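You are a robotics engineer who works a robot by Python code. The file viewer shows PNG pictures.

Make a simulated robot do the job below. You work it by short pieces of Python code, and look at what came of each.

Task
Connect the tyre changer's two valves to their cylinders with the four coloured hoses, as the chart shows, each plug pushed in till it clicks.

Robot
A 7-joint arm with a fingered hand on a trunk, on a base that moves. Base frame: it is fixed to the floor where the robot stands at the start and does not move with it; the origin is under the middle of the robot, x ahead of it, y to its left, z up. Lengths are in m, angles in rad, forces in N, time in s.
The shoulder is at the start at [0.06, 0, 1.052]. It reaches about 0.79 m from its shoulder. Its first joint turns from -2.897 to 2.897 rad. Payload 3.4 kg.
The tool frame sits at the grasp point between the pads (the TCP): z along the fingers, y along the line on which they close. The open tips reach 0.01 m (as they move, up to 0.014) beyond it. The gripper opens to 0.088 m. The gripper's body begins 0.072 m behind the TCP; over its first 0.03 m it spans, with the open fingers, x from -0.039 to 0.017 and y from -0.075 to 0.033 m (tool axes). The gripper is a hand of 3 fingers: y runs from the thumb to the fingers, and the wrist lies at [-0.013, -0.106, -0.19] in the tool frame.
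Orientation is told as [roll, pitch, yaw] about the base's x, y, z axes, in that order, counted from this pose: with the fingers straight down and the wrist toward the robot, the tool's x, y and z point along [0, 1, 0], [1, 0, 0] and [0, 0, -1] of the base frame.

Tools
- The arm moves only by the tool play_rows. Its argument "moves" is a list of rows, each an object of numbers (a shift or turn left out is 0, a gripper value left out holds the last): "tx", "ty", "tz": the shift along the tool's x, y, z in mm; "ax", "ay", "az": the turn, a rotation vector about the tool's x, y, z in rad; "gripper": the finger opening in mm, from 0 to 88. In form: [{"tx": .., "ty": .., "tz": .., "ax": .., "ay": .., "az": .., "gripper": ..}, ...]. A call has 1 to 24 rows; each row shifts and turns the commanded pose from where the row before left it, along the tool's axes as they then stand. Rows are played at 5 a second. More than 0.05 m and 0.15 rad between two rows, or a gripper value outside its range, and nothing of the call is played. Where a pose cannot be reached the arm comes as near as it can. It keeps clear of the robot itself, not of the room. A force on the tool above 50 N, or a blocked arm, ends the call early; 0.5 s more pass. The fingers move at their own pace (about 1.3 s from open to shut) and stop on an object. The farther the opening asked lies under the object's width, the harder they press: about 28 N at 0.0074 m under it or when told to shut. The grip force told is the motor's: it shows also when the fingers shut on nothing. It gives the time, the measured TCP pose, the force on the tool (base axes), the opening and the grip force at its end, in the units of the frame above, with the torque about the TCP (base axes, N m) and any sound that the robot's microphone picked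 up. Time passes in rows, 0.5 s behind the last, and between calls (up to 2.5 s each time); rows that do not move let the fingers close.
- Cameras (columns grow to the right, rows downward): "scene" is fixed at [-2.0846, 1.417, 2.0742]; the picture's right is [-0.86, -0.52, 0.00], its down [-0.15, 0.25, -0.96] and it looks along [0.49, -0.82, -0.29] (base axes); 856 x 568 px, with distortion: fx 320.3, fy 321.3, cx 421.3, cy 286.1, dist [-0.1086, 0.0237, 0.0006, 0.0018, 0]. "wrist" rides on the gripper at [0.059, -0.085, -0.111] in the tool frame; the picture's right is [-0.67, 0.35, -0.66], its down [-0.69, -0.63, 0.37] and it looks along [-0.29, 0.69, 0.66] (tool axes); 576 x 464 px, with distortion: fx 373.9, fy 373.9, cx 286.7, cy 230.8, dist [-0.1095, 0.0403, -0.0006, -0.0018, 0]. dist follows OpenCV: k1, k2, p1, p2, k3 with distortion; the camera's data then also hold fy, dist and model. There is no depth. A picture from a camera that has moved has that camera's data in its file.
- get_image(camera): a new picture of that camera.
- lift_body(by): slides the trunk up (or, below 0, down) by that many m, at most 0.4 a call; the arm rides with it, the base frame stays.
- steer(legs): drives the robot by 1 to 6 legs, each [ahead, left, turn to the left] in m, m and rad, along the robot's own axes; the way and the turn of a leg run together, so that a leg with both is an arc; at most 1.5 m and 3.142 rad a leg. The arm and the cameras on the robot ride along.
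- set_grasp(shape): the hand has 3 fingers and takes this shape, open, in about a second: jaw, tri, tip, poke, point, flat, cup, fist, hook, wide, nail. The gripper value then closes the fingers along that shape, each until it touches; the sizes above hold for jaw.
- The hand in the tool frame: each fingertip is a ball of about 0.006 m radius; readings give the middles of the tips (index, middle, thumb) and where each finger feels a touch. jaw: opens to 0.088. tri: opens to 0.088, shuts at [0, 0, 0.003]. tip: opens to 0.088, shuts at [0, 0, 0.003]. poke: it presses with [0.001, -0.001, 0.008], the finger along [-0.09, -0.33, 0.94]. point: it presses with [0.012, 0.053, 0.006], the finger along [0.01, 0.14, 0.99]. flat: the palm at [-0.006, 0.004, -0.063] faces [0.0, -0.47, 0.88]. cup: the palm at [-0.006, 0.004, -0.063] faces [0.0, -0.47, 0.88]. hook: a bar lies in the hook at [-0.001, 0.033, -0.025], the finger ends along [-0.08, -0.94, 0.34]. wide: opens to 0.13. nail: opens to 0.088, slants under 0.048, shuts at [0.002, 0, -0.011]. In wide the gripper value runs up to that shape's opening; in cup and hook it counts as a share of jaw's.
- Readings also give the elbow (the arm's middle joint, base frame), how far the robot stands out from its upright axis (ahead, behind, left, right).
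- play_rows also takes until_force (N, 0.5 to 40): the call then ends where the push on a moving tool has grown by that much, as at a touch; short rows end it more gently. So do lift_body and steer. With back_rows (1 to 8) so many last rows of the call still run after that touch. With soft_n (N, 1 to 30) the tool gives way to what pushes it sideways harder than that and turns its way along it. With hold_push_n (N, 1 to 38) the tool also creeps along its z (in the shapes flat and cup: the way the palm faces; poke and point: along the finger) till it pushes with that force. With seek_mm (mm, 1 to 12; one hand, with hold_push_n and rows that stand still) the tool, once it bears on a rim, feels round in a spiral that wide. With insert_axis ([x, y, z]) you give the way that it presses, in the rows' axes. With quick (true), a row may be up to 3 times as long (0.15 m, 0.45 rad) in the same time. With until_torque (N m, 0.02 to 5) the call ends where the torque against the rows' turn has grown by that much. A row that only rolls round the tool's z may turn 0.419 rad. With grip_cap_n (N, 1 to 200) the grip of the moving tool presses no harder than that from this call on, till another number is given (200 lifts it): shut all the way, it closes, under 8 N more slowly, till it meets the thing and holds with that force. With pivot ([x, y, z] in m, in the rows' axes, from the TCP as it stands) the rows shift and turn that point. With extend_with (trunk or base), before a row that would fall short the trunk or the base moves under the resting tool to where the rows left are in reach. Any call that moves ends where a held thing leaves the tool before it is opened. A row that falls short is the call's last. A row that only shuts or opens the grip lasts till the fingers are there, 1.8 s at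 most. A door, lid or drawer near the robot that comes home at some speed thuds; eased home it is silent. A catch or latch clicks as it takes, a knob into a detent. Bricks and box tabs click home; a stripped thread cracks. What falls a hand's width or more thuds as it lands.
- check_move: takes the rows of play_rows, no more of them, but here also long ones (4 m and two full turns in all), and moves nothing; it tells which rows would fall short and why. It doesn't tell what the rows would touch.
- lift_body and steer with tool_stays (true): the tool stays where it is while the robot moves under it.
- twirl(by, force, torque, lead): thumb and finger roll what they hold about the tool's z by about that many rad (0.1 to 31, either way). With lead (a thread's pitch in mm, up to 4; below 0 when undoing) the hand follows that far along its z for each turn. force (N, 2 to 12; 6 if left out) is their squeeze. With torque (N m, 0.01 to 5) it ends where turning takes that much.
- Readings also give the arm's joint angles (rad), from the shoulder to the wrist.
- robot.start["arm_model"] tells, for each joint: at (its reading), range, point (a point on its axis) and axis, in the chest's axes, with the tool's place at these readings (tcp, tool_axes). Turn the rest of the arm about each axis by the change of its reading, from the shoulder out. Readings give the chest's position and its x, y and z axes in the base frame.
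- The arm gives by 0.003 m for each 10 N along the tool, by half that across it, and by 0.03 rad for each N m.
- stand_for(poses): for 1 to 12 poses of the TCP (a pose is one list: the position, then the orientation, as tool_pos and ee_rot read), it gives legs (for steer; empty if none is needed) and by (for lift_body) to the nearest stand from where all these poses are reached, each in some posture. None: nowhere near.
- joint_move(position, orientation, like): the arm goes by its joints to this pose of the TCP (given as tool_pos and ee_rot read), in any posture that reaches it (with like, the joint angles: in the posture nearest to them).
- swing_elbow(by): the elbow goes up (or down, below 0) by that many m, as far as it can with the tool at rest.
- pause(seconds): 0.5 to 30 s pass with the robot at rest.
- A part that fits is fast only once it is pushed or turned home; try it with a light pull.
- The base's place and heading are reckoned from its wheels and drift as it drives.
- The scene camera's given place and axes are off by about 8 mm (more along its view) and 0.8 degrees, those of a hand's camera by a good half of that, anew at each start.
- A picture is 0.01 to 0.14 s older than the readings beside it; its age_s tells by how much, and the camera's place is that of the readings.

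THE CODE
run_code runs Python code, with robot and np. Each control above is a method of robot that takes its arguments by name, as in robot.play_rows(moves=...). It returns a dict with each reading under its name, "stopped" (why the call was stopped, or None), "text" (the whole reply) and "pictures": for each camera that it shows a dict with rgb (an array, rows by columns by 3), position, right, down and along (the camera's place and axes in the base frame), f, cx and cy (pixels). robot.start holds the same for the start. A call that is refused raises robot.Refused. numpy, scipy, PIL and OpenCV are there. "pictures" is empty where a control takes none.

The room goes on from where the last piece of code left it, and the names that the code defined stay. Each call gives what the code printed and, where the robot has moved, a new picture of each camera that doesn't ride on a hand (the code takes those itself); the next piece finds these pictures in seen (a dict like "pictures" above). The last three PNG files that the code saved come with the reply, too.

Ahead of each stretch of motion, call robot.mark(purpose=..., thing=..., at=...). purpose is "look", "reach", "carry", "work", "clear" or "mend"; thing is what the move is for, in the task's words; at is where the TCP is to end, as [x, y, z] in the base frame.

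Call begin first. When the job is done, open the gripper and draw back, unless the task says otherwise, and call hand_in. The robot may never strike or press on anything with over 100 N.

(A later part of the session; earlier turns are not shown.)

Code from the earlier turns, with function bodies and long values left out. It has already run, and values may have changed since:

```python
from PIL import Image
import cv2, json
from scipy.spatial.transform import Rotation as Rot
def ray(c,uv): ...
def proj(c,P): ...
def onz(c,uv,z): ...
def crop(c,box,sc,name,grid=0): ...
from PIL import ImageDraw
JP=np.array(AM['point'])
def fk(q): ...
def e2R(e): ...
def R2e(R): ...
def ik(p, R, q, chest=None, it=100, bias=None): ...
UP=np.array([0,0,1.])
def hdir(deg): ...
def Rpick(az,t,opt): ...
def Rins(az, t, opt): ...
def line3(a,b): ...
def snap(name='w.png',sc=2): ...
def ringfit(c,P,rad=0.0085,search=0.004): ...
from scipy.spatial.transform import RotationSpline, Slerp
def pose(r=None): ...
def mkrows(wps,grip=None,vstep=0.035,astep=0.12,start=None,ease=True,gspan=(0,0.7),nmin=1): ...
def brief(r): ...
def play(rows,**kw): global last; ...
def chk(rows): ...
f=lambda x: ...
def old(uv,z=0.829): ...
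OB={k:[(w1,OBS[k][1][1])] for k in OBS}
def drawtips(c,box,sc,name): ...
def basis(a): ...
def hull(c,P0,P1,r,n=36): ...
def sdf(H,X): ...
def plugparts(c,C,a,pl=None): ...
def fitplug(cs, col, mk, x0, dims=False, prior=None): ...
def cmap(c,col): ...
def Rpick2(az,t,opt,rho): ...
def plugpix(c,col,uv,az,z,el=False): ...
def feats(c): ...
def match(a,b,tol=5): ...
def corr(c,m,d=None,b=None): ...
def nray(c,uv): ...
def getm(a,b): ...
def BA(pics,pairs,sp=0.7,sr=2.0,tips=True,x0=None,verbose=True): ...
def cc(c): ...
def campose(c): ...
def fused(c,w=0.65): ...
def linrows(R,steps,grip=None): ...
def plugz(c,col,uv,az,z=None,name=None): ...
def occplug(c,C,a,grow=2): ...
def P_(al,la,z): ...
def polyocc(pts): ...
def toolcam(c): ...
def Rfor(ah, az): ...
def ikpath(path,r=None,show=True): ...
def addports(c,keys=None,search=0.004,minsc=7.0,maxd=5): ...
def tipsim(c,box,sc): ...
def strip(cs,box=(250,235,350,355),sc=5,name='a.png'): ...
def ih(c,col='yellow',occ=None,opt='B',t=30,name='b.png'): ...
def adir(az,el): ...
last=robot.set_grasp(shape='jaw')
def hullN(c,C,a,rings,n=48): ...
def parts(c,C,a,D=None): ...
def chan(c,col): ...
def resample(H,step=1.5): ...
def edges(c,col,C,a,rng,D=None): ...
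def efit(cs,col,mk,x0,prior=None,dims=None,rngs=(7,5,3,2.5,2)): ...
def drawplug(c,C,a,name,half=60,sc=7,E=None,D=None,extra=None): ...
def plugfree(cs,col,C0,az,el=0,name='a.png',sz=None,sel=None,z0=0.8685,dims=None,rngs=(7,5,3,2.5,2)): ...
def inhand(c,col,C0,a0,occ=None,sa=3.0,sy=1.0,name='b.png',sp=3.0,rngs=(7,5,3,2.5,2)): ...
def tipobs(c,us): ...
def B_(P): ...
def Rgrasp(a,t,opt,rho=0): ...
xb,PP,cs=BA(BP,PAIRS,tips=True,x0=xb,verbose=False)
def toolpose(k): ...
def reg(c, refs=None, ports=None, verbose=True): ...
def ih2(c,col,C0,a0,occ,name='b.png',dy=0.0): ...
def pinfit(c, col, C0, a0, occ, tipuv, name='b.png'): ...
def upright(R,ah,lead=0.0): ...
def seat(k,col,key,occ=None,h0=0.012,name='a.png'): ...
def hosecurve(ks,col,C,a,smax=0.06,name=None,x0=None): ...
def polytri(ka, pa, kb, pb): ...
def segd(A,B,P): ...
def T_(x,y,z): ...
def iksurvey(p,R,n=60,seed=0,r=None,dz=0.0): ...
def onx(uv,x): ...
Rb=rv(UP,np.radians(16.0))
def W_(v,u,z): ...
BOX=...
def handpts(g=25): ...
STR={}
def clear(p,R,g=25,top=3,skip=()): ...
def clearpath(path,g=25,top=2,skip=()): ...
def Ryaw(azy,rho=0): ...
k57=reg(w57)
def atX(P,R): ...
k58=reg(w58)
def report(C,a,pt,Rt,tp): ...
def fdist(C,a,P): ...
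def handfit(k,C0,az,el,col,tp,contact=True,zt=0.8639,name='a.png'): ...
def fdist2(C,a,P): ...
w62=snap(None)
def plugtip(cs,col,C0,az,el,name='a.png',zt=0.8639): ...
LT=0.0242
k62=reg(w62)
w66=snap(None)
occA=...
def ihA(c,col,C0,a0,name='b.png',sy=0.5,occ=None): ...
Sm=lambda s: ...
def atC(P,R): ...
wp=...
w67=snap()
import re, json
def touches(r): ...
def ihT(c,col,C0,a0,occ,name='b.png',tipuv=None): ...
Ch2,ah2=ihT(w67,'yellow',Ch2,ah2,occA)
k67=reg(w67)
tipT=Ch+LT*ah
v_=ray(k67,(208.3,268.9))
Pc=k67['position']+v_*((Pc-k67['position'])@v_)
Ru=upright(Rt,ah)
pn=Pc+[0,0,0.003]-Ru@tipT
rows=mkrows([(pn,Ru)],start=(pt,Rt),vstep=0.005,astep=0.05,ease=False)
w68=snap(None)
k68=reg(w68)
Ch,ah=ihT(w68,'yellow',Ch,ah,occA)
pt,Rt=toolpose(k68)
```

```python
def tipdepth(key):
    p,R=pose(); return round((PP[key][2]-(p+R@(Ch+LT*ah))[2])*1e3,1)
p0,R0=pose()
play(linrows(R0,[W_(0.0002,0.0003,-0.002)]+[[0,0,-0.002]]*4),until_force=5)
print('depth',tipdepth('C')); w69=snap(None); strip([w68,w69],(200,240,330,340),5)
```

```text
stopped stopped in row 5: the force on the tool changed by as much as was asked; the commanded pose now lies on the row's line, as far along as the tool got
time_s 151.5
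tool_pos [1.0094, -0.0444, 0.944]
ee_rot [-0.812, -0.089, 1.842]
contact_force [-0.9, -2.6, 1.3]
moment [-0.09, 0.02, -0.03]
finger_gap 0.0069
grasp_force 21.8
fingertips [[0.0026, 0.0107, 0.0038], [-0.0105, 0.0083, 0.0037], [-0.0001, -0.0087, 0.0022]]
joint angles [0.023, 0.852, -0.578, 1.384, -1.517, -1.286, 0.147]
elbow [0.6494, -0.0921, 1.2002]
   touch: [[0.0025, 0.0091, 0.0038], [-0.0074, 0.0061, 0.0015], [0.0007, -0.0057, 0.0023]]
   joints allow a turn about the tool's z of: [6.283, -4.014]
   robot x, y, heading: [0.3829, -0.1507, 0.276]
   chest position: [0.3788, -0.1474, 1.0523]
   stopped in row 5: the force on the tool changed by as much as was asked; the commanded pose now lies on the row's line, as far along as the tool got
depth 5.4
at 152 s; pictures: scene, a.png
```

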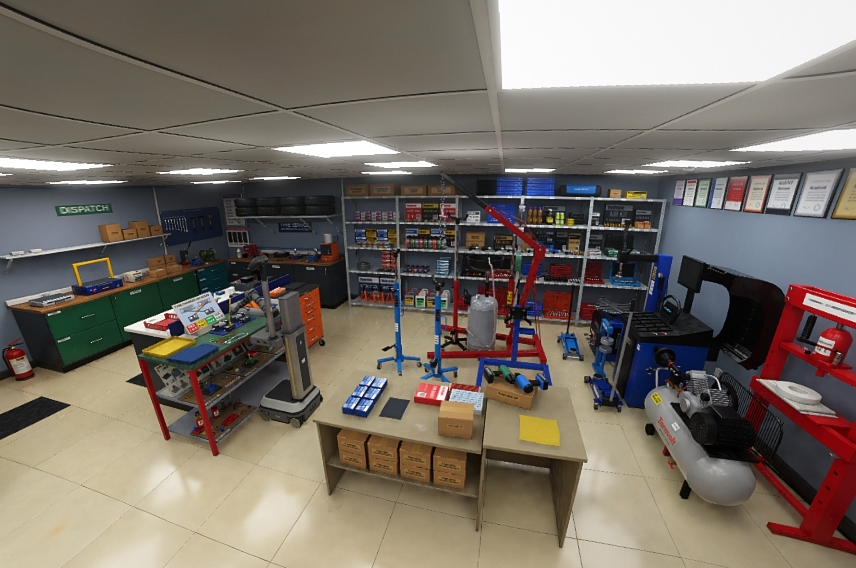

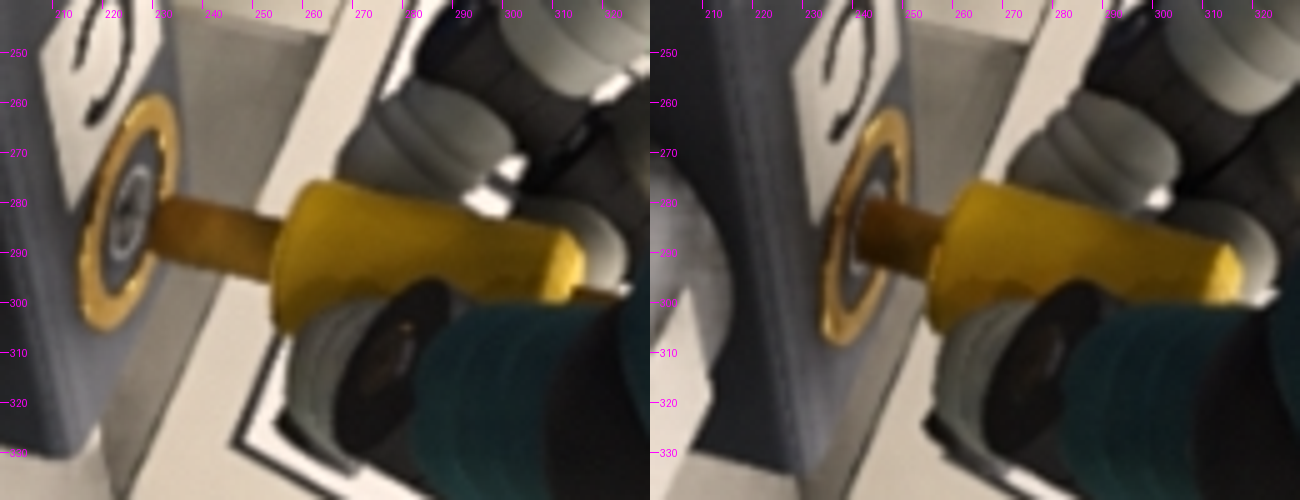

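```python
p0,R0=pose()
play(linrows(R0,[[-0.0001,-0.0003,-0.0015]]+[[0,0,-0.0015]]*6),until_force=18)
print('depth',tipdepth('C')); w70=snap(None); strip([w69,w70],(200,240,330,340),5)
```

```text
stopped None
time_s 153.3
tool_pos [1.008, -0.0435, 0.9387]
ee_rot [-0.819, -0.092, 1.844]
contact_force [-2.4, -0.6, 11.3]
moment [0.01, 0.02, -0.03]
finger_gap 0.007
grasp_force 21.9
fingertips [[0.0026, 0.0107, 0.0038], [-0.0108, 0.0091, 0.0032], [-0.0023, -0.0084, 0.0013]]
joint angles [0.026, 0.862, -0.569, 1.389, -1.504, -1.283, 0.126]
elbow [0.6534, -0.0953, 1.1985]
   touch: [[0.0021, 0.009, 0.0037], [-0.0088, 0.0067, 0.0006], [-0.0015, -0.0046, 0.0019]]
   joints allow a turn about the tool's z of: [6.283, -4.014]
   robot x, y, heading: [0.3829, -0.1507, 0.276]
   chest position: [0.3769, -0.1467, 1.053]
depth 10.7
at 153 s; pictures: scene, a.png
```

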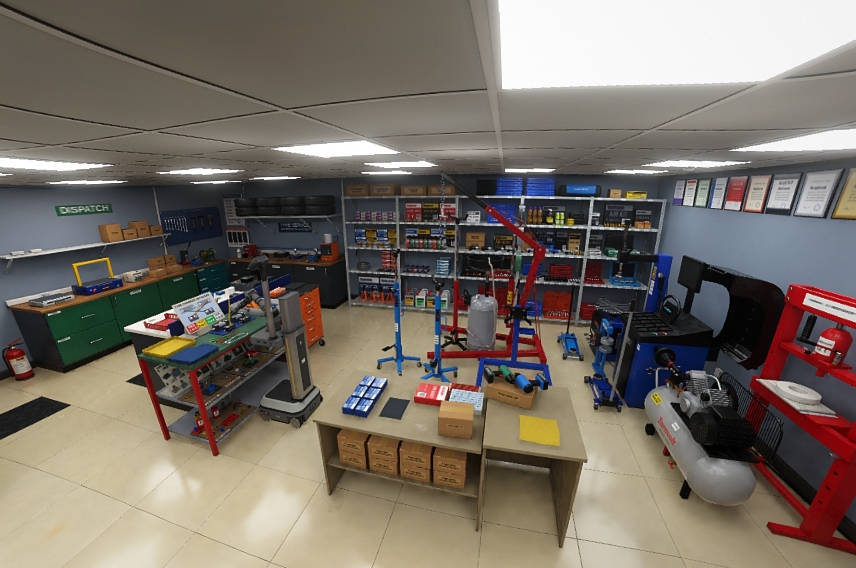

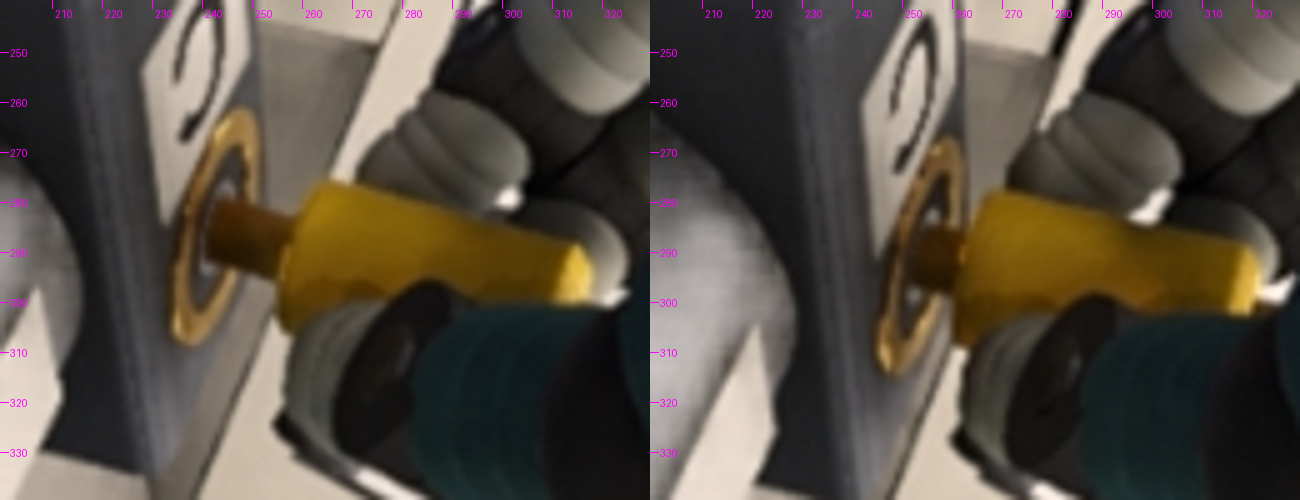

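```python
p0,R0=pose()
play(linrows(R0,[[0,0,-0.0015]]*3),until_force=10)
print('depth',tipdepth('C')); w71=snap(None); strip([w70,w71],(200,240,330,340),5)
```

```text
stopped None
time_s 154.4
tool_pos [1.0075, -0.0437, 0.9354]
ee_rot [-0.82, -0.094, 1.844]
contact_force [-3.0, -1.7, 12.8]
moment [0.01, 0.04, 0.07]
finger_gap 0.007
grasp_force 22.2
fingertips [[0.0026, 0.0107, 0.0038], [-0.0108, 0.0091, 0.0032], [-0.0023, -0.0084, 0.0013]]
joint angles [0.028, 0.869, -0.565, 1.393, -1.497, -1.281, 0.115]
elbow [0.65, -0.0959, 1.2019]
   touch: [[0.0031, 0.009, 0.0044], [-0.0087, 0.0076, 0.001], [-0.0013, -0.0042, 0.0021]]
   joints allow a turn about the tool's z of: [6.283, -4.014]
   robot x, y, heading: [0.3829, -0.1507, 0.276]
   chest position: [0.3767, -0.1468, 1.0529]
   heard: snap
depth 14.0
at 154 s; pictures: scene, a.png
```

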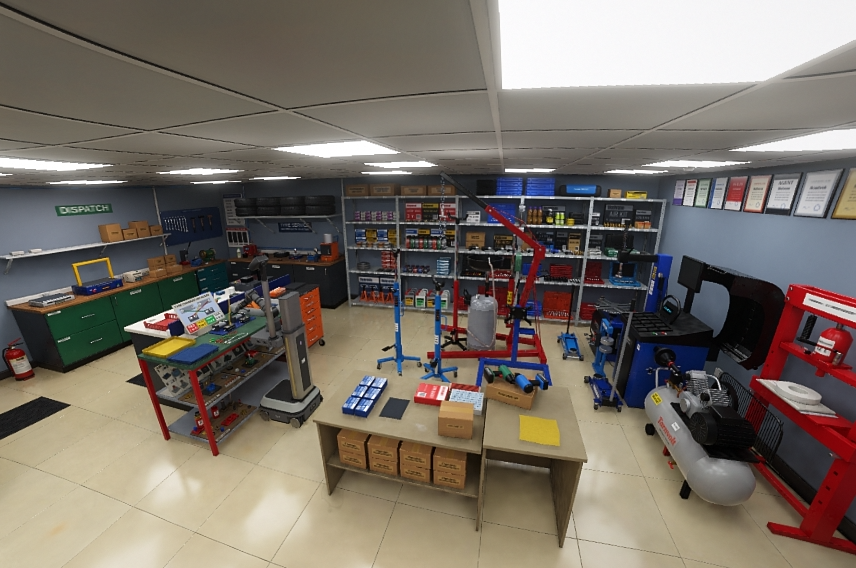

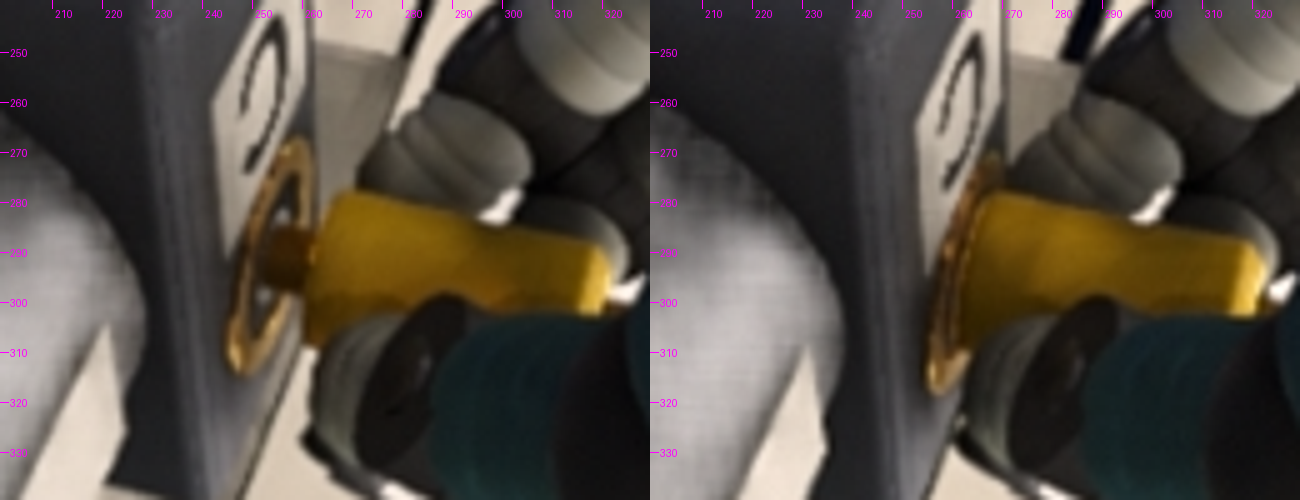

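```python
p0,R0=pose()
play(linrows(R0,[[0,0,0.003]]*3+[[0,0,0.002]])+[{},{}])
print('depth',tipdepth('C')); w72=snap(None); strip([w71,w72],(200,240,330,340),5)
```

```text
stopped None
time_s 155.7
tool_pos [1.0096, -0.0446, 0.9368]
ee_rot [-0.806, -0.09, 1.843]
contact_force [-2.9, -1.3, -6.5]
moment [-0.09, 0.03, 0.02]
finger_gap 0.0068
grasp_force 22.1
fingertips [[0.0026, 0.0107, 0.0038], [-0.0103, 0.0074, 0.0025], [0.001, -0.0083, 0.0017]]
joint angles [0.026, 0.862, -0.571, 1.382, -1.515, -1.281, 0.14]
elbow [0.6501, -0.0936, 1.199]
   mean force: [-2.95, -1.36, -5.99]
   touch: [[0.003, 0.009, 0.0027], [-0.0085, 0.006, 0.0008], [0.0007, -0.0042, 0.002]]
   joints allow a turn about the tool's z of: [6.283, -4.014]
   robot x, y, heading: [0.3829, -0.1507, 0.276]
   chest position: [0.379, -0.1469, 1.0525]
depth 12.6
at 156 s; pictures: scene, a.png
```

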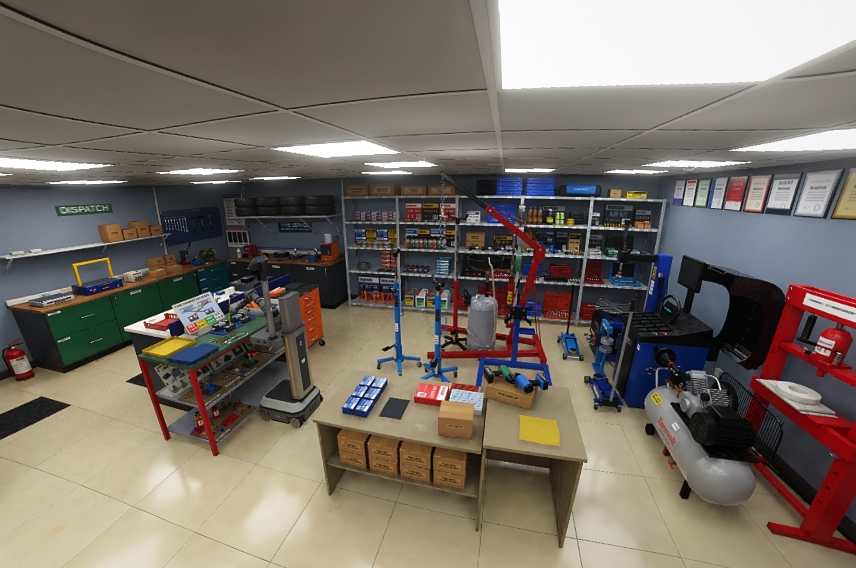

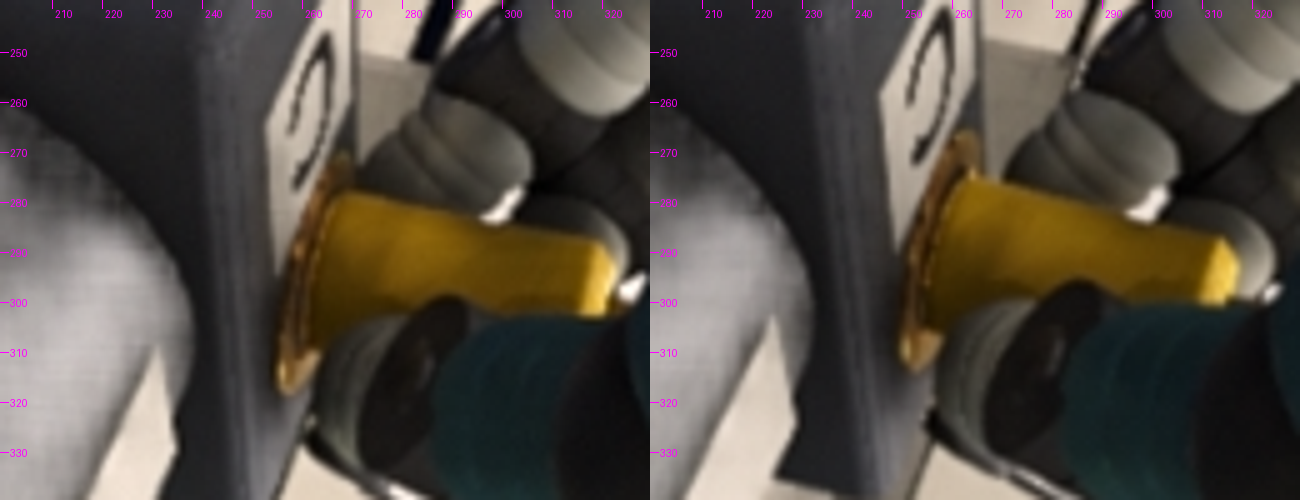

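```python
def orthoB(c,z,vr,ur,res,name,g=0.05):
    vs=np.arange(vr[1],vr[0],-res); us=np.arange(ur[1],ur[0],-res); V,U=np.meshgrid(vs,us,indexing='ij')
    uv=proj(c,np.c_[V.ravel(),U.ravel(),np.full(V.size,z)]@Rb.T).reshape(V.shape+(2,)).astype(np.float32)
    im=Image.fromarray(cv2.remap(c['rgb'],uv[...,0],uv[...,1],cv2.INTER_CUBIC)); d=ImageDraw.Draw(im)
    for x in np.arange(np.ceil(vr[0]/g)*g,vr[1],g):
        for y in np.arange(np.ceil(ur[0]/g)*g,ur[1],g):
            u,v=(ur[1]-y)/res,(vr[1]-x)/res; d.line([(u-3,v),(u+3,v)],fill='magenta'); d.line([(u,v-3),(u,v+3)],fill='magenta')
        d.text((0,(vr[1]-x)/res),'%.3f'%x,fill='magenta')
    for y in np.arange(np.ceil(ur[0]/g)*g,ur[1],g): d.text(((ur[1]-y)/res,0),'%.3f'%y,fill='magenta')
    if name: im.save(name)
    return im
orthoB(k62,0.8655,(0.55,0.92),(-0.22,0.26),0.0005,'a.png'); orthoB(k57,0.8655,(0.55,0.92),(-0.22,0.26),0.0005,'b.png')
sc_=seen['scene']; crop(sc_,(140,270,300,370),7,'c.png',10)
```

```text
at 156 s; pictures: a.png, b.png, c.png
```

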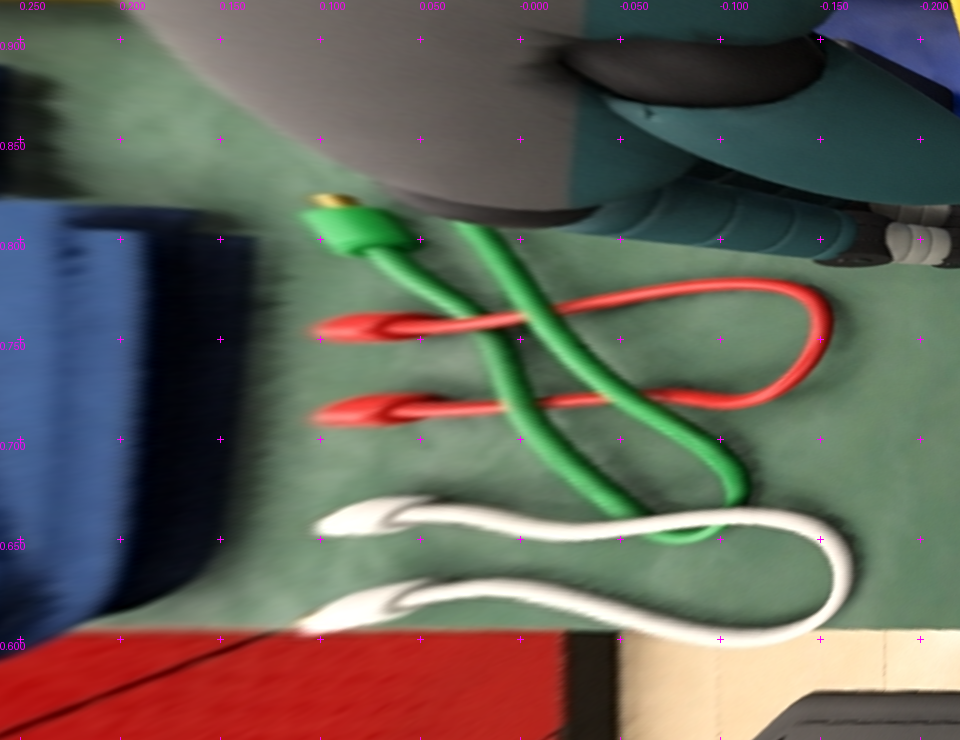

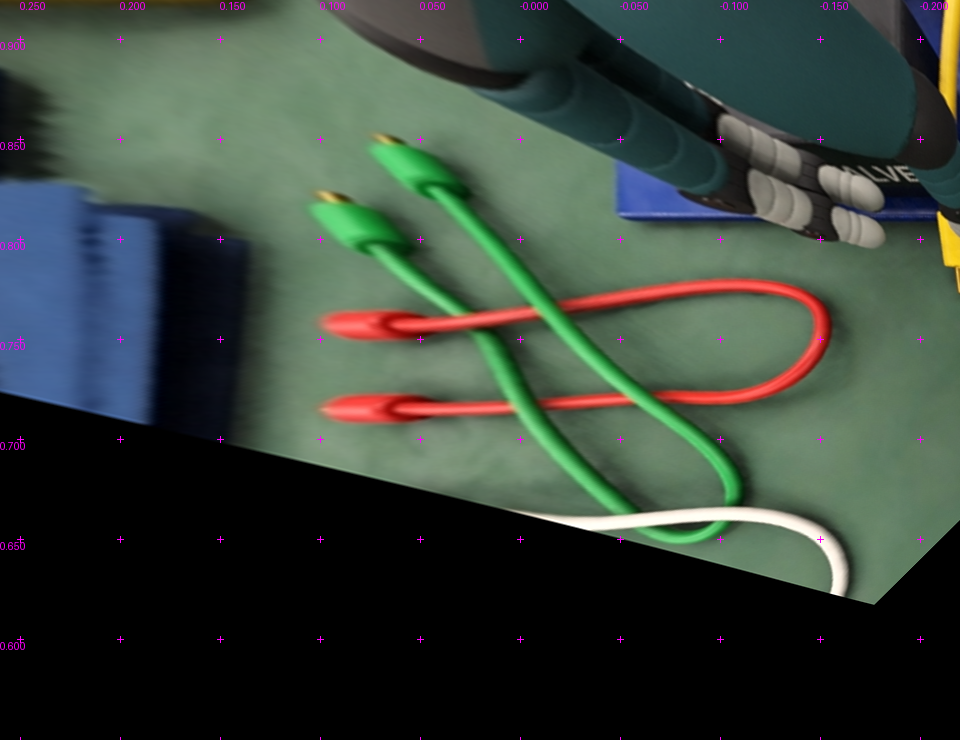

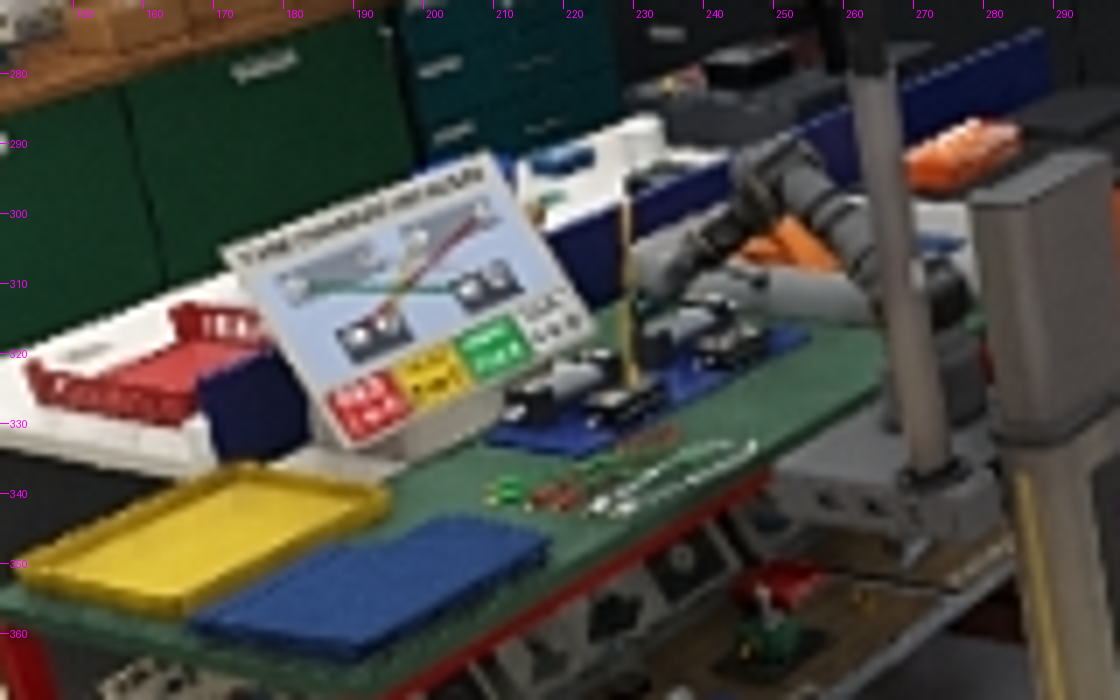

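```python
def arch(a,b,top,n=9):
    s=np.linspace(0,np.pi,n); a=np.array(a); b=np.array(b)
    return np.array([a*(1+np.cos(t))/2+b*(1-np.cos(t))/2+UP*(top-(a[2]+b[2])/2)*np.sin(t)**0.8 for t in s])
del STR['y2hose']; STR['yellow']=(np.nan_to_num(arch(PP['p2']+[0,0,0.025],PP['C']+[0,0,0.025],1.14)),0.003)
STR['yCplug']=(np.array([PP['C'],PP['C']+[0,0,0.022]]),0.007)
BOX['cloth']=((0.61,0.83),(0.135,0.45),(0.86,0.885))
k58b=dict(k58); k62b=dict(k62); k58b.pop('occ'); k62b.pop('occ')
print(B_(onz(k62,(298,52),0.8683)),B_(onz(k62,(323,75),0.8683)))
crop(w62,(240,30,360,110),9,'a.png',10)
p0,R0=pose(); Rw=Rpick(106+16,14,'A'); Cw=W_(0.62,0.072,0.8683); S=Slerp([0,1],Rot.from_matrix([R0,Rw])); Sm=lambda s:S(s).as_matrix()
wp=[(p0+W_(-0.03,0,0.012),R0),(W_(0.80,-0.315,0.975),Sm(0.08)),(W_(0.69,-0.2,0.985),Sm(0.45)),(W_(0.635,-0.02,0.965),Sm(0.88)),(Cw-0.07*Rw[:,2],Rw)]
rows=mkrows(wp,grip=24,vstep=0.035,astep=0.12,gspan=(0.4,1)); clearpath(mkrows.path,30,2); ikpath(mkrows.path); print(len(rows),robot.check_move(moves=rows[:24])['text'])
```

```text
[0.6211 0.0676 0.8683] [0.6657 0.0607 0.8683]
[ 0.9446 -0.3213  0.9428] [(np.float64(5.9), 'yCplug', 'middle'), (np.float64(6.4), 'cylCD', 'thumb')]
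[ 0.9181 -0.3211  0.9517] [(np.float64(15.1), 'cylCD', 'thumb'), (np.float64(24.6), 'yCplug', 'middle')]
[ 0.885  -0.3215  0.96  ] [(np.float64(34.6), 'cylCD', 'thumb'), (np.float64(47.4), 'V34', 'thumb')]
[ 0.8514 -0.3216  0.9671] [(np.float64(51.9), 'V34', 'thumb'), (np.float64(64.5), 'cylCD', 'middle')]
[ 0.8193 -0.3191  0.9725] [(np.float64(57.1), 'V34', 'thumb'), (np.float64(73.4), 'sp34', 'thumb')]
[ 0.7907 -0.3117  0.976 ] [(np.float64(65.8), 'V34', 'thumb'), (np.float64(86.9), 'sp34', 'thumb')]
[ 0.765  -0.2962  0.9789] [(np.float64(82.2), 'V34', 'thumb'), (np.float64(95.2), 'yellow', 'middle')]
[ 0.7418 -0.2741  0.9814] [(np.float64(103.1), 'V12', 'index'), (np.float64(103.1), 'yellow', 'middle')]
[ 0.7211 -0.2482  0.9834] [(np.float64(109.0), 'table', 'thumb'), (np.float64(110.9), 'V12', 'middle')]
[ 0.703  -0.2211  0.9847] [(np.float64(110.0), 'table', 'thumb'), (np.float64(122.5), 'V12', 'middle')]
[ 0.6874 -0.1956  0.985 ] [(np.float64(110.3), 'table', 'thumb'), (np.float64(133.1), 'V12', 'middle')]
[ 0.6743 -0.1689  0.984 ] [(np.float64(109.4), 'table', 'thumb'), (np.float64(141.6), 'V12', 'middle')]
[ 0.6635 -0.1396  0.9818] [(np.float64(107.5), 'table', 'thumb'), (np.float64(148.2), 'V12', 'middle')]
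[ 0.6544 -0.1087  0.9785] [(np.float64(104.7), 'table', 'thumb'), (np.float64(154.9), 'V12', 'middle')]
[ 0.6467 -0.0769  0.9744] [(np.float64(101.1), 'table', 'thumb'), (np.float64(165.6), 'V12', 'middle')]
[ 0.64   -0.0452  0.9694] [(np.float64(97.0), 'table', 'thumb'), (np.float64(171.9), 'plate', 'middle')]
[ 0.6339 -0.0146  0.9639] [(np.float64(92.3), 'table', 'thumb'), (np.float64(151.5), 'cloth', 'index')]
[0.6291 0.0159 0.954 ] [(np.float64(82.4), 'table', 'middle'), (np.float64(120.8), 'cloth', 'index')]
[0.626  0.0419 0.9426] [(np.float64(70.1), 'table', 'middle'), (np.float64(93.3), 'cloth', 'index')]
[0.6247 0.0557 0.9362] [(np.float64(63.2), 'table', 'middle'), (np.float64(78.5), 'cloth', 'index')]
[ 0.05  0.8  -0.53  1.46 -1.56 -1.27  0.11] 0.0 0.0 elbow [ 0.64 -0.1   1.21] wrist [ 0.9  -0.2   1.07]
[ 0.05  0.69 -0.52  1.6  -1.6  -1.25  0.07] 0.0 0.0 elbow [ 0.62 -0.1   1.23] wrist [ 0.88 -0.2   1.08]
[ 0.05  0.57 -0.52  1.75 -1.64 -1.24  0.05] 0.0 0.0 elbow [ 0.6  -0.11  1.26] wrist [ 0.85 -0.21  1.09]
[ 0.05  0.45 -0.54  1.9  -1.69 -1.22  0.04] 0.0 0.0 elbow [ 0.58 -0.12  1.27] wrist [ 0.81 -0.22  1.1 ]
[ 0.04  0.33 -0.56  2.03 -1.73 -1.2   0.03] 0.0 0.0 elbow [ 0.55 -0.12  1.29] wrist [ 0.78 -0.23  1.11]
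[ 0.01  0.22 -0.59  2.16 -1.77 -1.15  0.07] 0.0 0.0 elbow [ 0.52 -0.13  1.3 ] wrist [ 0.75 -0.22  1.11]
[-0.04  0.07 -0.61  2.28 -1.82 -1.05  0.19] 0.0 0.0 elbow [ 0.49 -0.13  1.31] wrist [ 0.72 -0.21  1.12]
[-0.07 -0.08 -0.57  2.4  -1.86 -0.92  0.35] 0.0 0.0 elbow [ 0.45 -0.15  1.31] wrist [ 0.69 -0.19  1.13]
[-0.04 -0.23 -0.46  2.51 -1.9  -0.8   0.53] 0.0 0.0 elbow [ 0.41 -0.15  1.31] wrist [ 0.67 -0.17  1.13]
[ 0.03 -0.35 -0.29  2.57 -1.9  -0.7   0.73] 0.017 0.03 elbow [ 0.38 -0.15  1.31] wrist [ 0.65 -0.15  1.15]
[ 0.13 -0.46 -0.08  2.57 -1.89 -0.65  0.95] 0.05 0.1 elbow [ 0.35 -0.15  1.3 ] wrist [ 0.64 -0.12  1.17]
[ 0.23 -0.56  0.14  2.57 -1.86 -0.64  1.18] 0.073 0.15 elbow [ 0.33 -0.13  1.29] wrist [ 0.62 -0.09  1.19]
[ 0.31 -0.65  0.37  2.57 -1.81 -0.63  1.42] 0.083 0.17 elbow [ 0.31 -0.11  1.28] wrist [ 0.6  -0.05  1.2 ]
[ 0.36 -0.71  0.57  2.57 -1.76 -0.62  1.66] 0.078 0.16 elbow [ 0.29 -0.1   1.27] wrist [ 0.58 -0.02  1.19]
[ 0.4  -0.74  0.76  2.57 -1.73 -0.6   1.9 ] 0.06 0.13 elbow [ 0.28 -0.09  1.26] wrist [0.57 0.01 1.18]
[ 0.46 -0.77  0.94  2.57 -1.71 -0.59  2.13] 0.033 0.07 elbow [ 0.28 -0.07  1.25] wrist [0.56 0.04 1.16]
[ 0.53 -0.81  1.1   2.57 -1.7  -0.61  2.36] 0.002 0.0 elbow [ 0.27 -0.06  1.24] wrist [0.55 0.05 1.14]
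[ 0.58 -0.83  1.24  2.51 -1.68 -0.6   2.53] 0.0 0.0 elbow [ 0.27 -0.04  1.24] wrist [0.54 0.08 1.13]
[ 0.64 -0.85  1.36  2.44 -1.66 -0.59  2.66] 0.0 0.0 elbow [ 0.27 -0.03  1.23] wrist [0.53 0.11 1.12]
[ 0.68 -0.86  1.42  2.4  -1.65 -0.58  2.73] 0.0 0.0 elbow [ 0.27 -0.02  1.23] wrist [0.53 0.12 1.12]
20 would fall short: row 10, 11, 12, 13, 14, 15, 16, 17, 18, 19, 20 (row 10: joint 4 at its end (1 is at the shoulder); short by 0.012 m and 0.035 rad; another posture of the arm reaches the last pose; with extend_with the robot looks for a place from which the rows are in reach)
fingertips at the last pose, as now bent (base frame): [[0.593, 0.235, 0.936], [0.597, 0.223, 0.932], [0.578, 0.223, 0.936]]
at 156 s; pictures: scene, a.png
```

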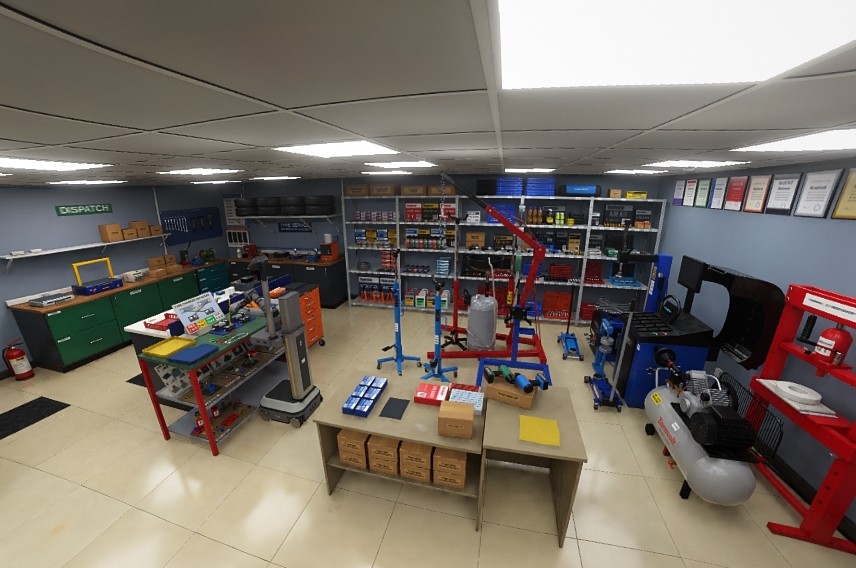

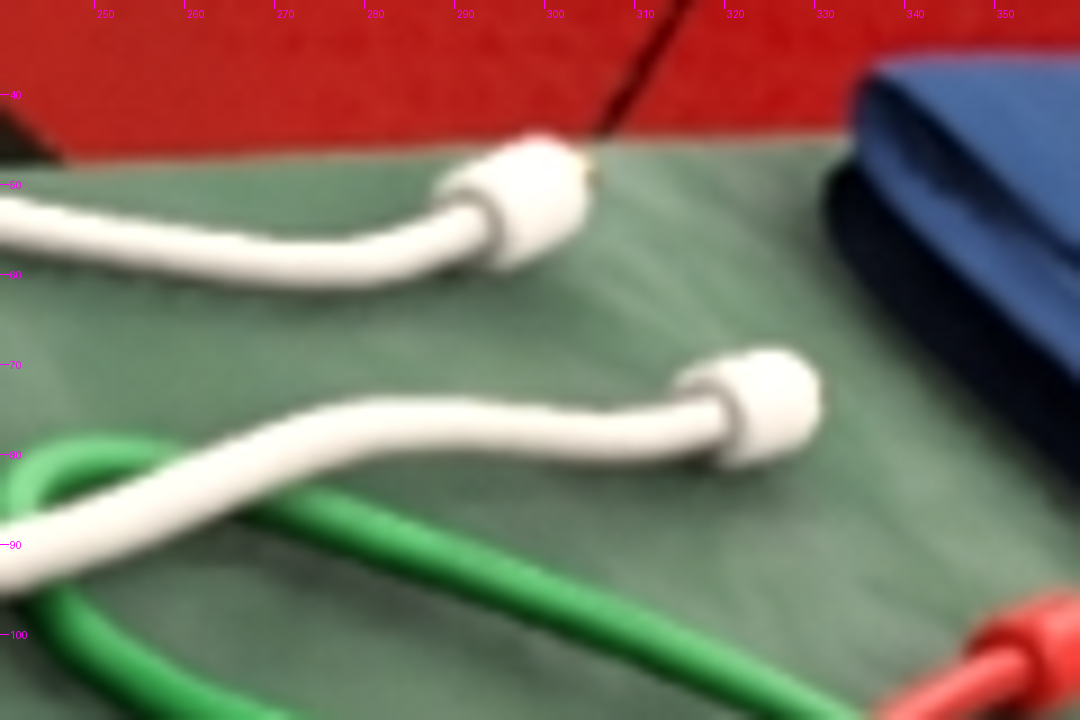

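```python
SH=np.array(last['chest position'])+np.array(last['chest axes']).T@JP[1]
def wd(path): print('wrist-shoulder',[round(float(np.linalg.norm(p+R@np.array([-0.013,-0.106,-0.19])-SH)),3) for p,R in path])
Rw=Rpick(103+16,14,'A'); Cw=W_(0.621,0.068,0.8683); S=Slerp([0,1],Rot.from_matrix([R0,Rw]))
wp=[(p0+W_(-0.03,0,0.012),R0),(W_(0.825,-0.31,0.975),Sm(0.10)),(W_(0.775,-0.21,0.99),Sm(0.36)),(W_(0.745,-0.09,0.985),Sm(0.64)),(W_(0.68,0.025,0.965),Sm(0.9)),(Cw-0.07*Rw[:,2],Rw)]
rows=mkrows(wp,grip=24,vstep=0.035,astep=0.12,gspan=(0.4,1)); clearpath(mkrows.path[::2],30,2); wd(mkrows.path); ikpath(mkrows.path[::2]); print(len(rows),robot.check_move(moves=rows[:24])['text'])
print('grasp'); iksurvey(Cw,Rw,30)
ah14=np.array([np.cos(np.radians(14)),0,np.sin(np.radians(14))])
Ri=Rfor(ah14,175+16); print('port 4',clear(PP['p4']+[0,0,0.013],Ri,10,4)); o=iksurvey(PP['p4']+[0,0,0.013],Ri,30)
```

```text
[ 0.9442 -0.3215  0.9428] [(np.float64(5.8), 'yCplug', 'middle'), (np.float64(6.4), 'cylCD', 'thumb')]
[ 0.8822 -0.3184  0.9617] [(np.float64(38.0), 'cylCD', 'thumb'), (np.float64(48.0), 'V34', 'thumb')]
[ 0.8209 -0.3084  0.976 ] [(np.float64(60.0), 'V34', 'thumb'), (np.float64(67.1), 'yellow', 'middle')]
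[ 0.7895 -0.2577  0.9867] [(np.float64(52.1), 'yellow', 'middle'), (np.float64(79.8), 'y2plug', 'index')]
[ 0.7698 -0.1936  0.9899] [(np.float64(62.7), 'yellow', 'middle'), (np.float64(84.1), 'y2plug', 'middle')]
[ 0.7566 -0.1312  0.9875] [(np.float64(89.5), 'V12', 'middle'), (np.float64(103.0), 'yellow', 'middle')]
[ 0.7372 -0.0694  0.9833] [(np.float64(109.4), 'table', 'thumb'), (np.float64(110.1), 'V12', 'middle')]
[ 0.7071 -0.0043  0.9741] [(np.float64(101.4), 'table', 'thumb'), (np.float64(135.4), 'plate', 'middle')]
[0.6623 0.0355 0.9573] [(np.float64(85.8), 'table', 'middle'), (np.float64(107.5), 'cloth', 'index')]
[0.6248 0.0515 0.9362] [(np.float64(63.2), 'table', 'middle'), (np.float64(82.8), 'cloth', 'index')]
wrist-shoulder [0.472, 0.448, 0.415, 0.384, 0.357, 0.331, 0.309, 0.291, 0.278, 0.272, 0.272, 0.274, 0.277, 0.282, 0.288, 0.29, 0.285, 0.277, 0.272]
[ 0.05  0.8  -0.53  1.46 -1.56 -1.27  0.11] 0.0 0.0 elbow [ 0.64 -0.1   1.21] wrist [ 0.9  -0.2   1.07]
[ 0.01  0.55 -0.56  1.78 -1.63 -1.24  0.07] 0.0 0.0 elbow [ 0.6  -0.11  1.26] wrist [ 0.84 -0.21  1.09]
[-0.06  0.31 -0.62  2.05 -1.71 -1.16  0.12] 0.0 0.0 elbow [ 0.54 -0.11  1.29] wrist [ 0.78 -0.21  1.11]
[-0.23  0.04 -0.62  2.26 -1.75 -0.89  0.41] 0.0 0.0 elbow [ 0.48 -0.13  1.31] wrist [ 0.73 -0.16  1.13]
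[-0.34 -0.13 -0.48  2.39 -1.76 -0.58  0.76] 0.0 0.0 elbow [ 0.44 -0.15  1.31] wrist [ 0.7  -0.1   1.14]
[-0.4  -0.17 -0.27  2.41 -1.78 -0.34  1.17] 0.0 0.0 elbow [ 0.43 -0.15  1.31] wrist [ 0.67 -0.03  1.15]
[-0.17 -0.16  0.19  2.39 -2.01 -0.19  1.83] 0.0 0.0 elbow [ 0.43 -0.13  1.32] wrist [0.64 0.03 1.15]
[ 0.79 -0.46  1.29  2.35 -1.82 -0.37  2.22] 0.0 0.0 elbow [ 0.36 -0.05  1.29] wrist [0.6  0.08 1.15]
[ 0.78 -0.84  1.37  2.36 -1.68 -0.61  2.59] 0.0 0.0 elbow [ 0.29 -0.01  1.23] wrist [0.56 0.11 1.14]
[ 0.66 -0.92  1.41  2.41 -1.67 -0.6   2.81] 0.0 0.0 elbow [ 0.26 -0.02  1.22] wrist [0.52 0.12 1.12]
19 would fall short: row 18, 19 (row 18: the arm would meet the robot's body; short by 0.013 m and 0.035 rad; another posture of the arm reaches the last pose; with extend_with the robot looks for a place from which the rows are in reach)
fingertips at the last pose, as now bent (base frame): [[0.594, 0.231, 0.935], [0.598, 0.219, 0.932], [0.579, 0.219, 0.935]]
grasp
[-0.86  0.22  0.16  2.4   1.27 -0.34 -0.5 ] margin 0.17 elbow [ 0.47 -0.05  1.3 ] wrist [0.51 0.13 1.05]
[-0.07  0.37  0.97  2.4   1.27 -0.55 -0.66] margin 0.17 elbow [ 0.53 -0.07  1.29] wrist [0.51 0.13 1.05]
[ 0.27  0.82  1.36  2.4   1.17 -0.96 -0.87] margin 0.17 elbow [ 0.63 -0.1   1.22] wrist [0.51 0.13 1.05]
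[-1.88  0.33 -0.89  2.4   0.89 -0.11  0.03] margin 0.17 elbow [ 0.4  -0.03  1.29] wrist [0.51 0.13 1.05]
[ 0.86 -0.8   1.79  2.4   1.87  0.36 -0.66] margin 0.17 elbow [0.29 0.   1.23] wrist [0.51 0.13 1.05]
[-1.97  0.38 -0.99  2.4  -2.61  0.08 -2.72] margin 0.17 elbow [ 0.39 -0.02  1.29] wrist [0.51 0.13 1.05]
[ 1.15 -0.39  2.13  2.4   0.35 -0.07  0.61] margin 0.17 elbow [ 0.38 -0.02  1.29] wrist [0.51 0.13 1.05]
[ 1.11 -0.42  2.09  2.4  -0.   -0.07  0.98] margin 0.17 elbow [ 0.38 -0.02  1.28] wrist [0.51 0.13 1.05]
[ 1.17 -0.38  2.15  2.4  -2.64  0.08 -2.68] margin 0.17 elbow [ 0.39 -0.02  1.29] wrist [0.51 0.13 1.05]
[ 1.01 -0.51  1.97  2.4  -0.9  -0.11  1.94] margin 0.17 elbow [ 0.36 -0.01  1.27] wrist [0.51 0.13 1.05]
[-2.84 -0.97 -1.73  2.4   1.12 -1.08 -0.94] margin 0.03 elbow [ 0.66 -0.1   1.2 ] wrist [0.51 0.13 1.05]
port 4 [(np.float64(-1.0), 'table', 'cam'), (np.float64(2.0), 'V34', 'index'), (np.float64(27.8), 'tray', 'wrist'), (np.float64(37.2), 'sp34', 'index')]
[ 0.68  0.69 -0.04  1.95  1.74  1.28  2.23] margin 0.62 elbow [ 0.61 -0.21  1.23] wrist [ 0.77 -0.29  0.98]
[1.3  0.83 0.66 1.95 1.41 0.9  2.23] margin 0.62 elbow [ 0.57 -0.3   1.21] wrist [ 0.77 -0.29  0.98]
[ 0.64  0.69 -0.08  1.95 -1.38 -1.3  -0.91] margin 0.62 elbow [ 0.62 -0.2   1.23] wrist [ 0.77 -0.29  0.98]
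[ 1.15  0.76  0.48  1.95 -1.63 -1.01 -0.93] margin 0.62 elbow [ 0.58 -0.27  1.22] wrist [ 0.77 -0.29  0.98]
[-1.58 -1.06 -2.17  1.95  1.1   0.65  2.34] margin 0.4 elbow [ 0.53 -0.35  1.16] wrist [ 0.77 -0.29  0.98]
[-1.59 -1.04 -2.18  1.95 -2.02 -0.66 -0.81] margin 0.39 elbow [ 0.53 -0.35  1.17] wrist [ 0.77 -0.29  0.98]
[ 1.83  1.85  1.49  1.95 -0.77  0.5  -2.56] margin 0.21 elbow [ 0.48 -0.38  0.98] wrist [ 0.77 -0.29  0.98]
[ 1.83  1.88  1.5   1.95  2.32 -0.51  0.62] margin 0.18 elbow [ 0.48 -0.38  0.97] wrist [ 0.77 -0.29  0.98]
at 156 s; pictures: scene
```

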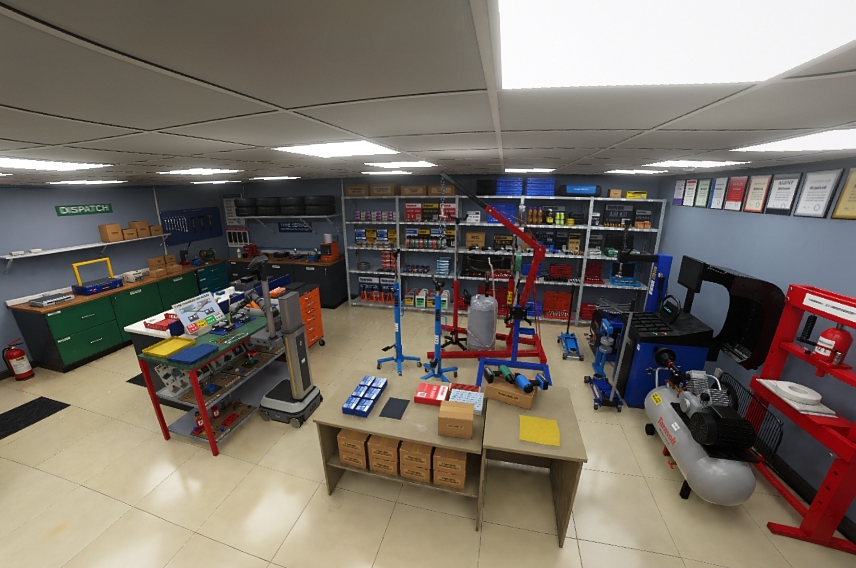

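```python
def fkW(q,r=None):
    r=r or last; cp=np.array(r['chest position']); CR=np.array(r['chest axes']).T; p,R,P,A=fk(np.array(q,float)); return cp+CR@p,CR@R
def ikW(p,R,q,r=None,it=12):
    # nearest solution, no null-space drift
    r=r or last; cp=np.array(r['chest position']); CR=np.array(r['chest axes']).T
    return ik(CR.T@(p-cp),CR.T@R,np.array(q,float),it=it)
def relrows(poses,start=None):
    p,R=start or pose(); rows=[]
    for pn,Rn in poses:
        d=R.T@(pn-p)*1e3; a=Rot.from_matrix(R.T@Rn).as_rotvec(); rows.append(dict(zip(('tx','ty','tz','ax','ay','az'),map(float,np.r_[d,a])))); p,R=pn,Rn
    return rows
pre=Cw-0.06*Rw[:,2]
qa=ikW(W_(0.81,-0.31,0.975),Sm(0.06),[-0.06,0.31,-0.62,2.05,-1.71,-1.16,0.12])[0]; print(qa.round(2))
for seed in ([-0.07,0.37,0.97,2.4,-1.87,0.55,2.48],[-0.86,0.22,0.16,2.4,-1.87,0.34,2.64],[-1.3,0.25,-0.3,2.4,-1.9,0.2,2.8]):
    qb,e,er,P=ikW(pre,Rw,seed); print(qb.round(2),round(e,4))
    for s in np.linspace(0,1,9):
        p,R=fkW(qa*(1-s)+qb*s); print('  ',B_(p),clear(p,R,28,1))
```

```text
[-0.04  0.29 -0.63  2.09 -1.72 -1.2   0.01]
[ 0.09 -0.03  1.06  2.41 -1.17  0.27  1.9 ] 0.0
   [ 0.81  -0.31   0.975] [(np.float64(60.2), 'V34', 'thumb')]
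   [ 0.8223 -0.2506  0.9651] [(np.float64(23.5), 'yellow', 'middle')]
   [ 0.8222 -0.1887  0.959 ] [(np.float64(22.5), 'yellow', 'middle')]
   [ 0.8098 -0.1279  0.9554] [(np.float64(39.8), 'V12', 'thumb')]
   [ 0.786  -0.0716  0.9526] [(np.float64(66.4), 'V12', 'thumb')]
   [ 0.7526 -0.0229  0.9491] [(np.float64(74.7), 'table', 'thumb')]
   [0.7123 0.0154 0.9438] [(np.float64(71.0), 'table', 'thumb')]
   [0.6684 0.0413 0.9361] [(np.float64(64.3), 'table', 'middle')]
   [0.6243 0.0539 0.9266] [(np.float64(53.5), 'table', 'middle')]
[-0.85 -0.01  0.12  2.41 -1.21  0.29  1.93] 0.0
   [ 0.81  -0.31   0.975] [(np.float64(60.2), 'V34', 'thumb')]
   [ 0.8218 -0.2517  0.9646] [(np.float64(24.0), 'yellow', 'middle')]
   [ 0.8212 -0.1915  0.9559] [(np.float64(21.2), 'yellow', 'middle')]
   [ 0.8085 -0.1325  0.9485] [(np.float64(35.2), 'V12', 'thumb')]
   [ 0.7848 -0.0777  0.9423] [(np.float64(58.7), 'V12', 'thumb')]
   [ 0.7519 -0.0297  0.9369] [(np.float64(63.3), 'table', 'thumb')]
   [0.7123 0.0092 0.9324] [(np.float64(60.1), 'table', 'thumb')]
   [0.6687 0.0373 0.9288] [(np.float64(57.1), 'table', 'middle')]
   [0.6243 0.0539 0.9266] [(np.float64(53.5), 'table', 'middle')]
[-1.37 -0.02 -0.4   2.41 -1.22  0.29  1.94] 0.0
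   [ 0.81  -0.31   0.975] [(np.float64(60.2), 'V34', 'thumb')]
   [ 0.8219 -0.2522  0.9658] [(np.float64(24.0), 'yellow', 'middle')]
   [ 0.8215 -0.1929  0.9579] [(np.float64(20.1), 'yellow', 'middle')]
   [ 0.8093 -0.1346  0.9509] [(np.float64(37.2), 'V12', 'thumb')]
   [ 0.7863 -0.0803  0.9447] [(np.float64(57.5), 'V12', 'thumb')]
   [ 0.7539 -0.0324  0.9392] [(np.float64(65.6), 'table', 'thumb')]
   [0.7144 0.007  0.9342] [(np.float64(61.8), 'table', 'thumb')]
   [0.6703 0.036  0.9299] [(np.float64(58.5), 'table', 'middle')]
   [0.6243 0.0539 0.9266] [(np.float64(53.5), 'table', 'middle')]
at 156 s; pictures: none, as the robot has not moved
```

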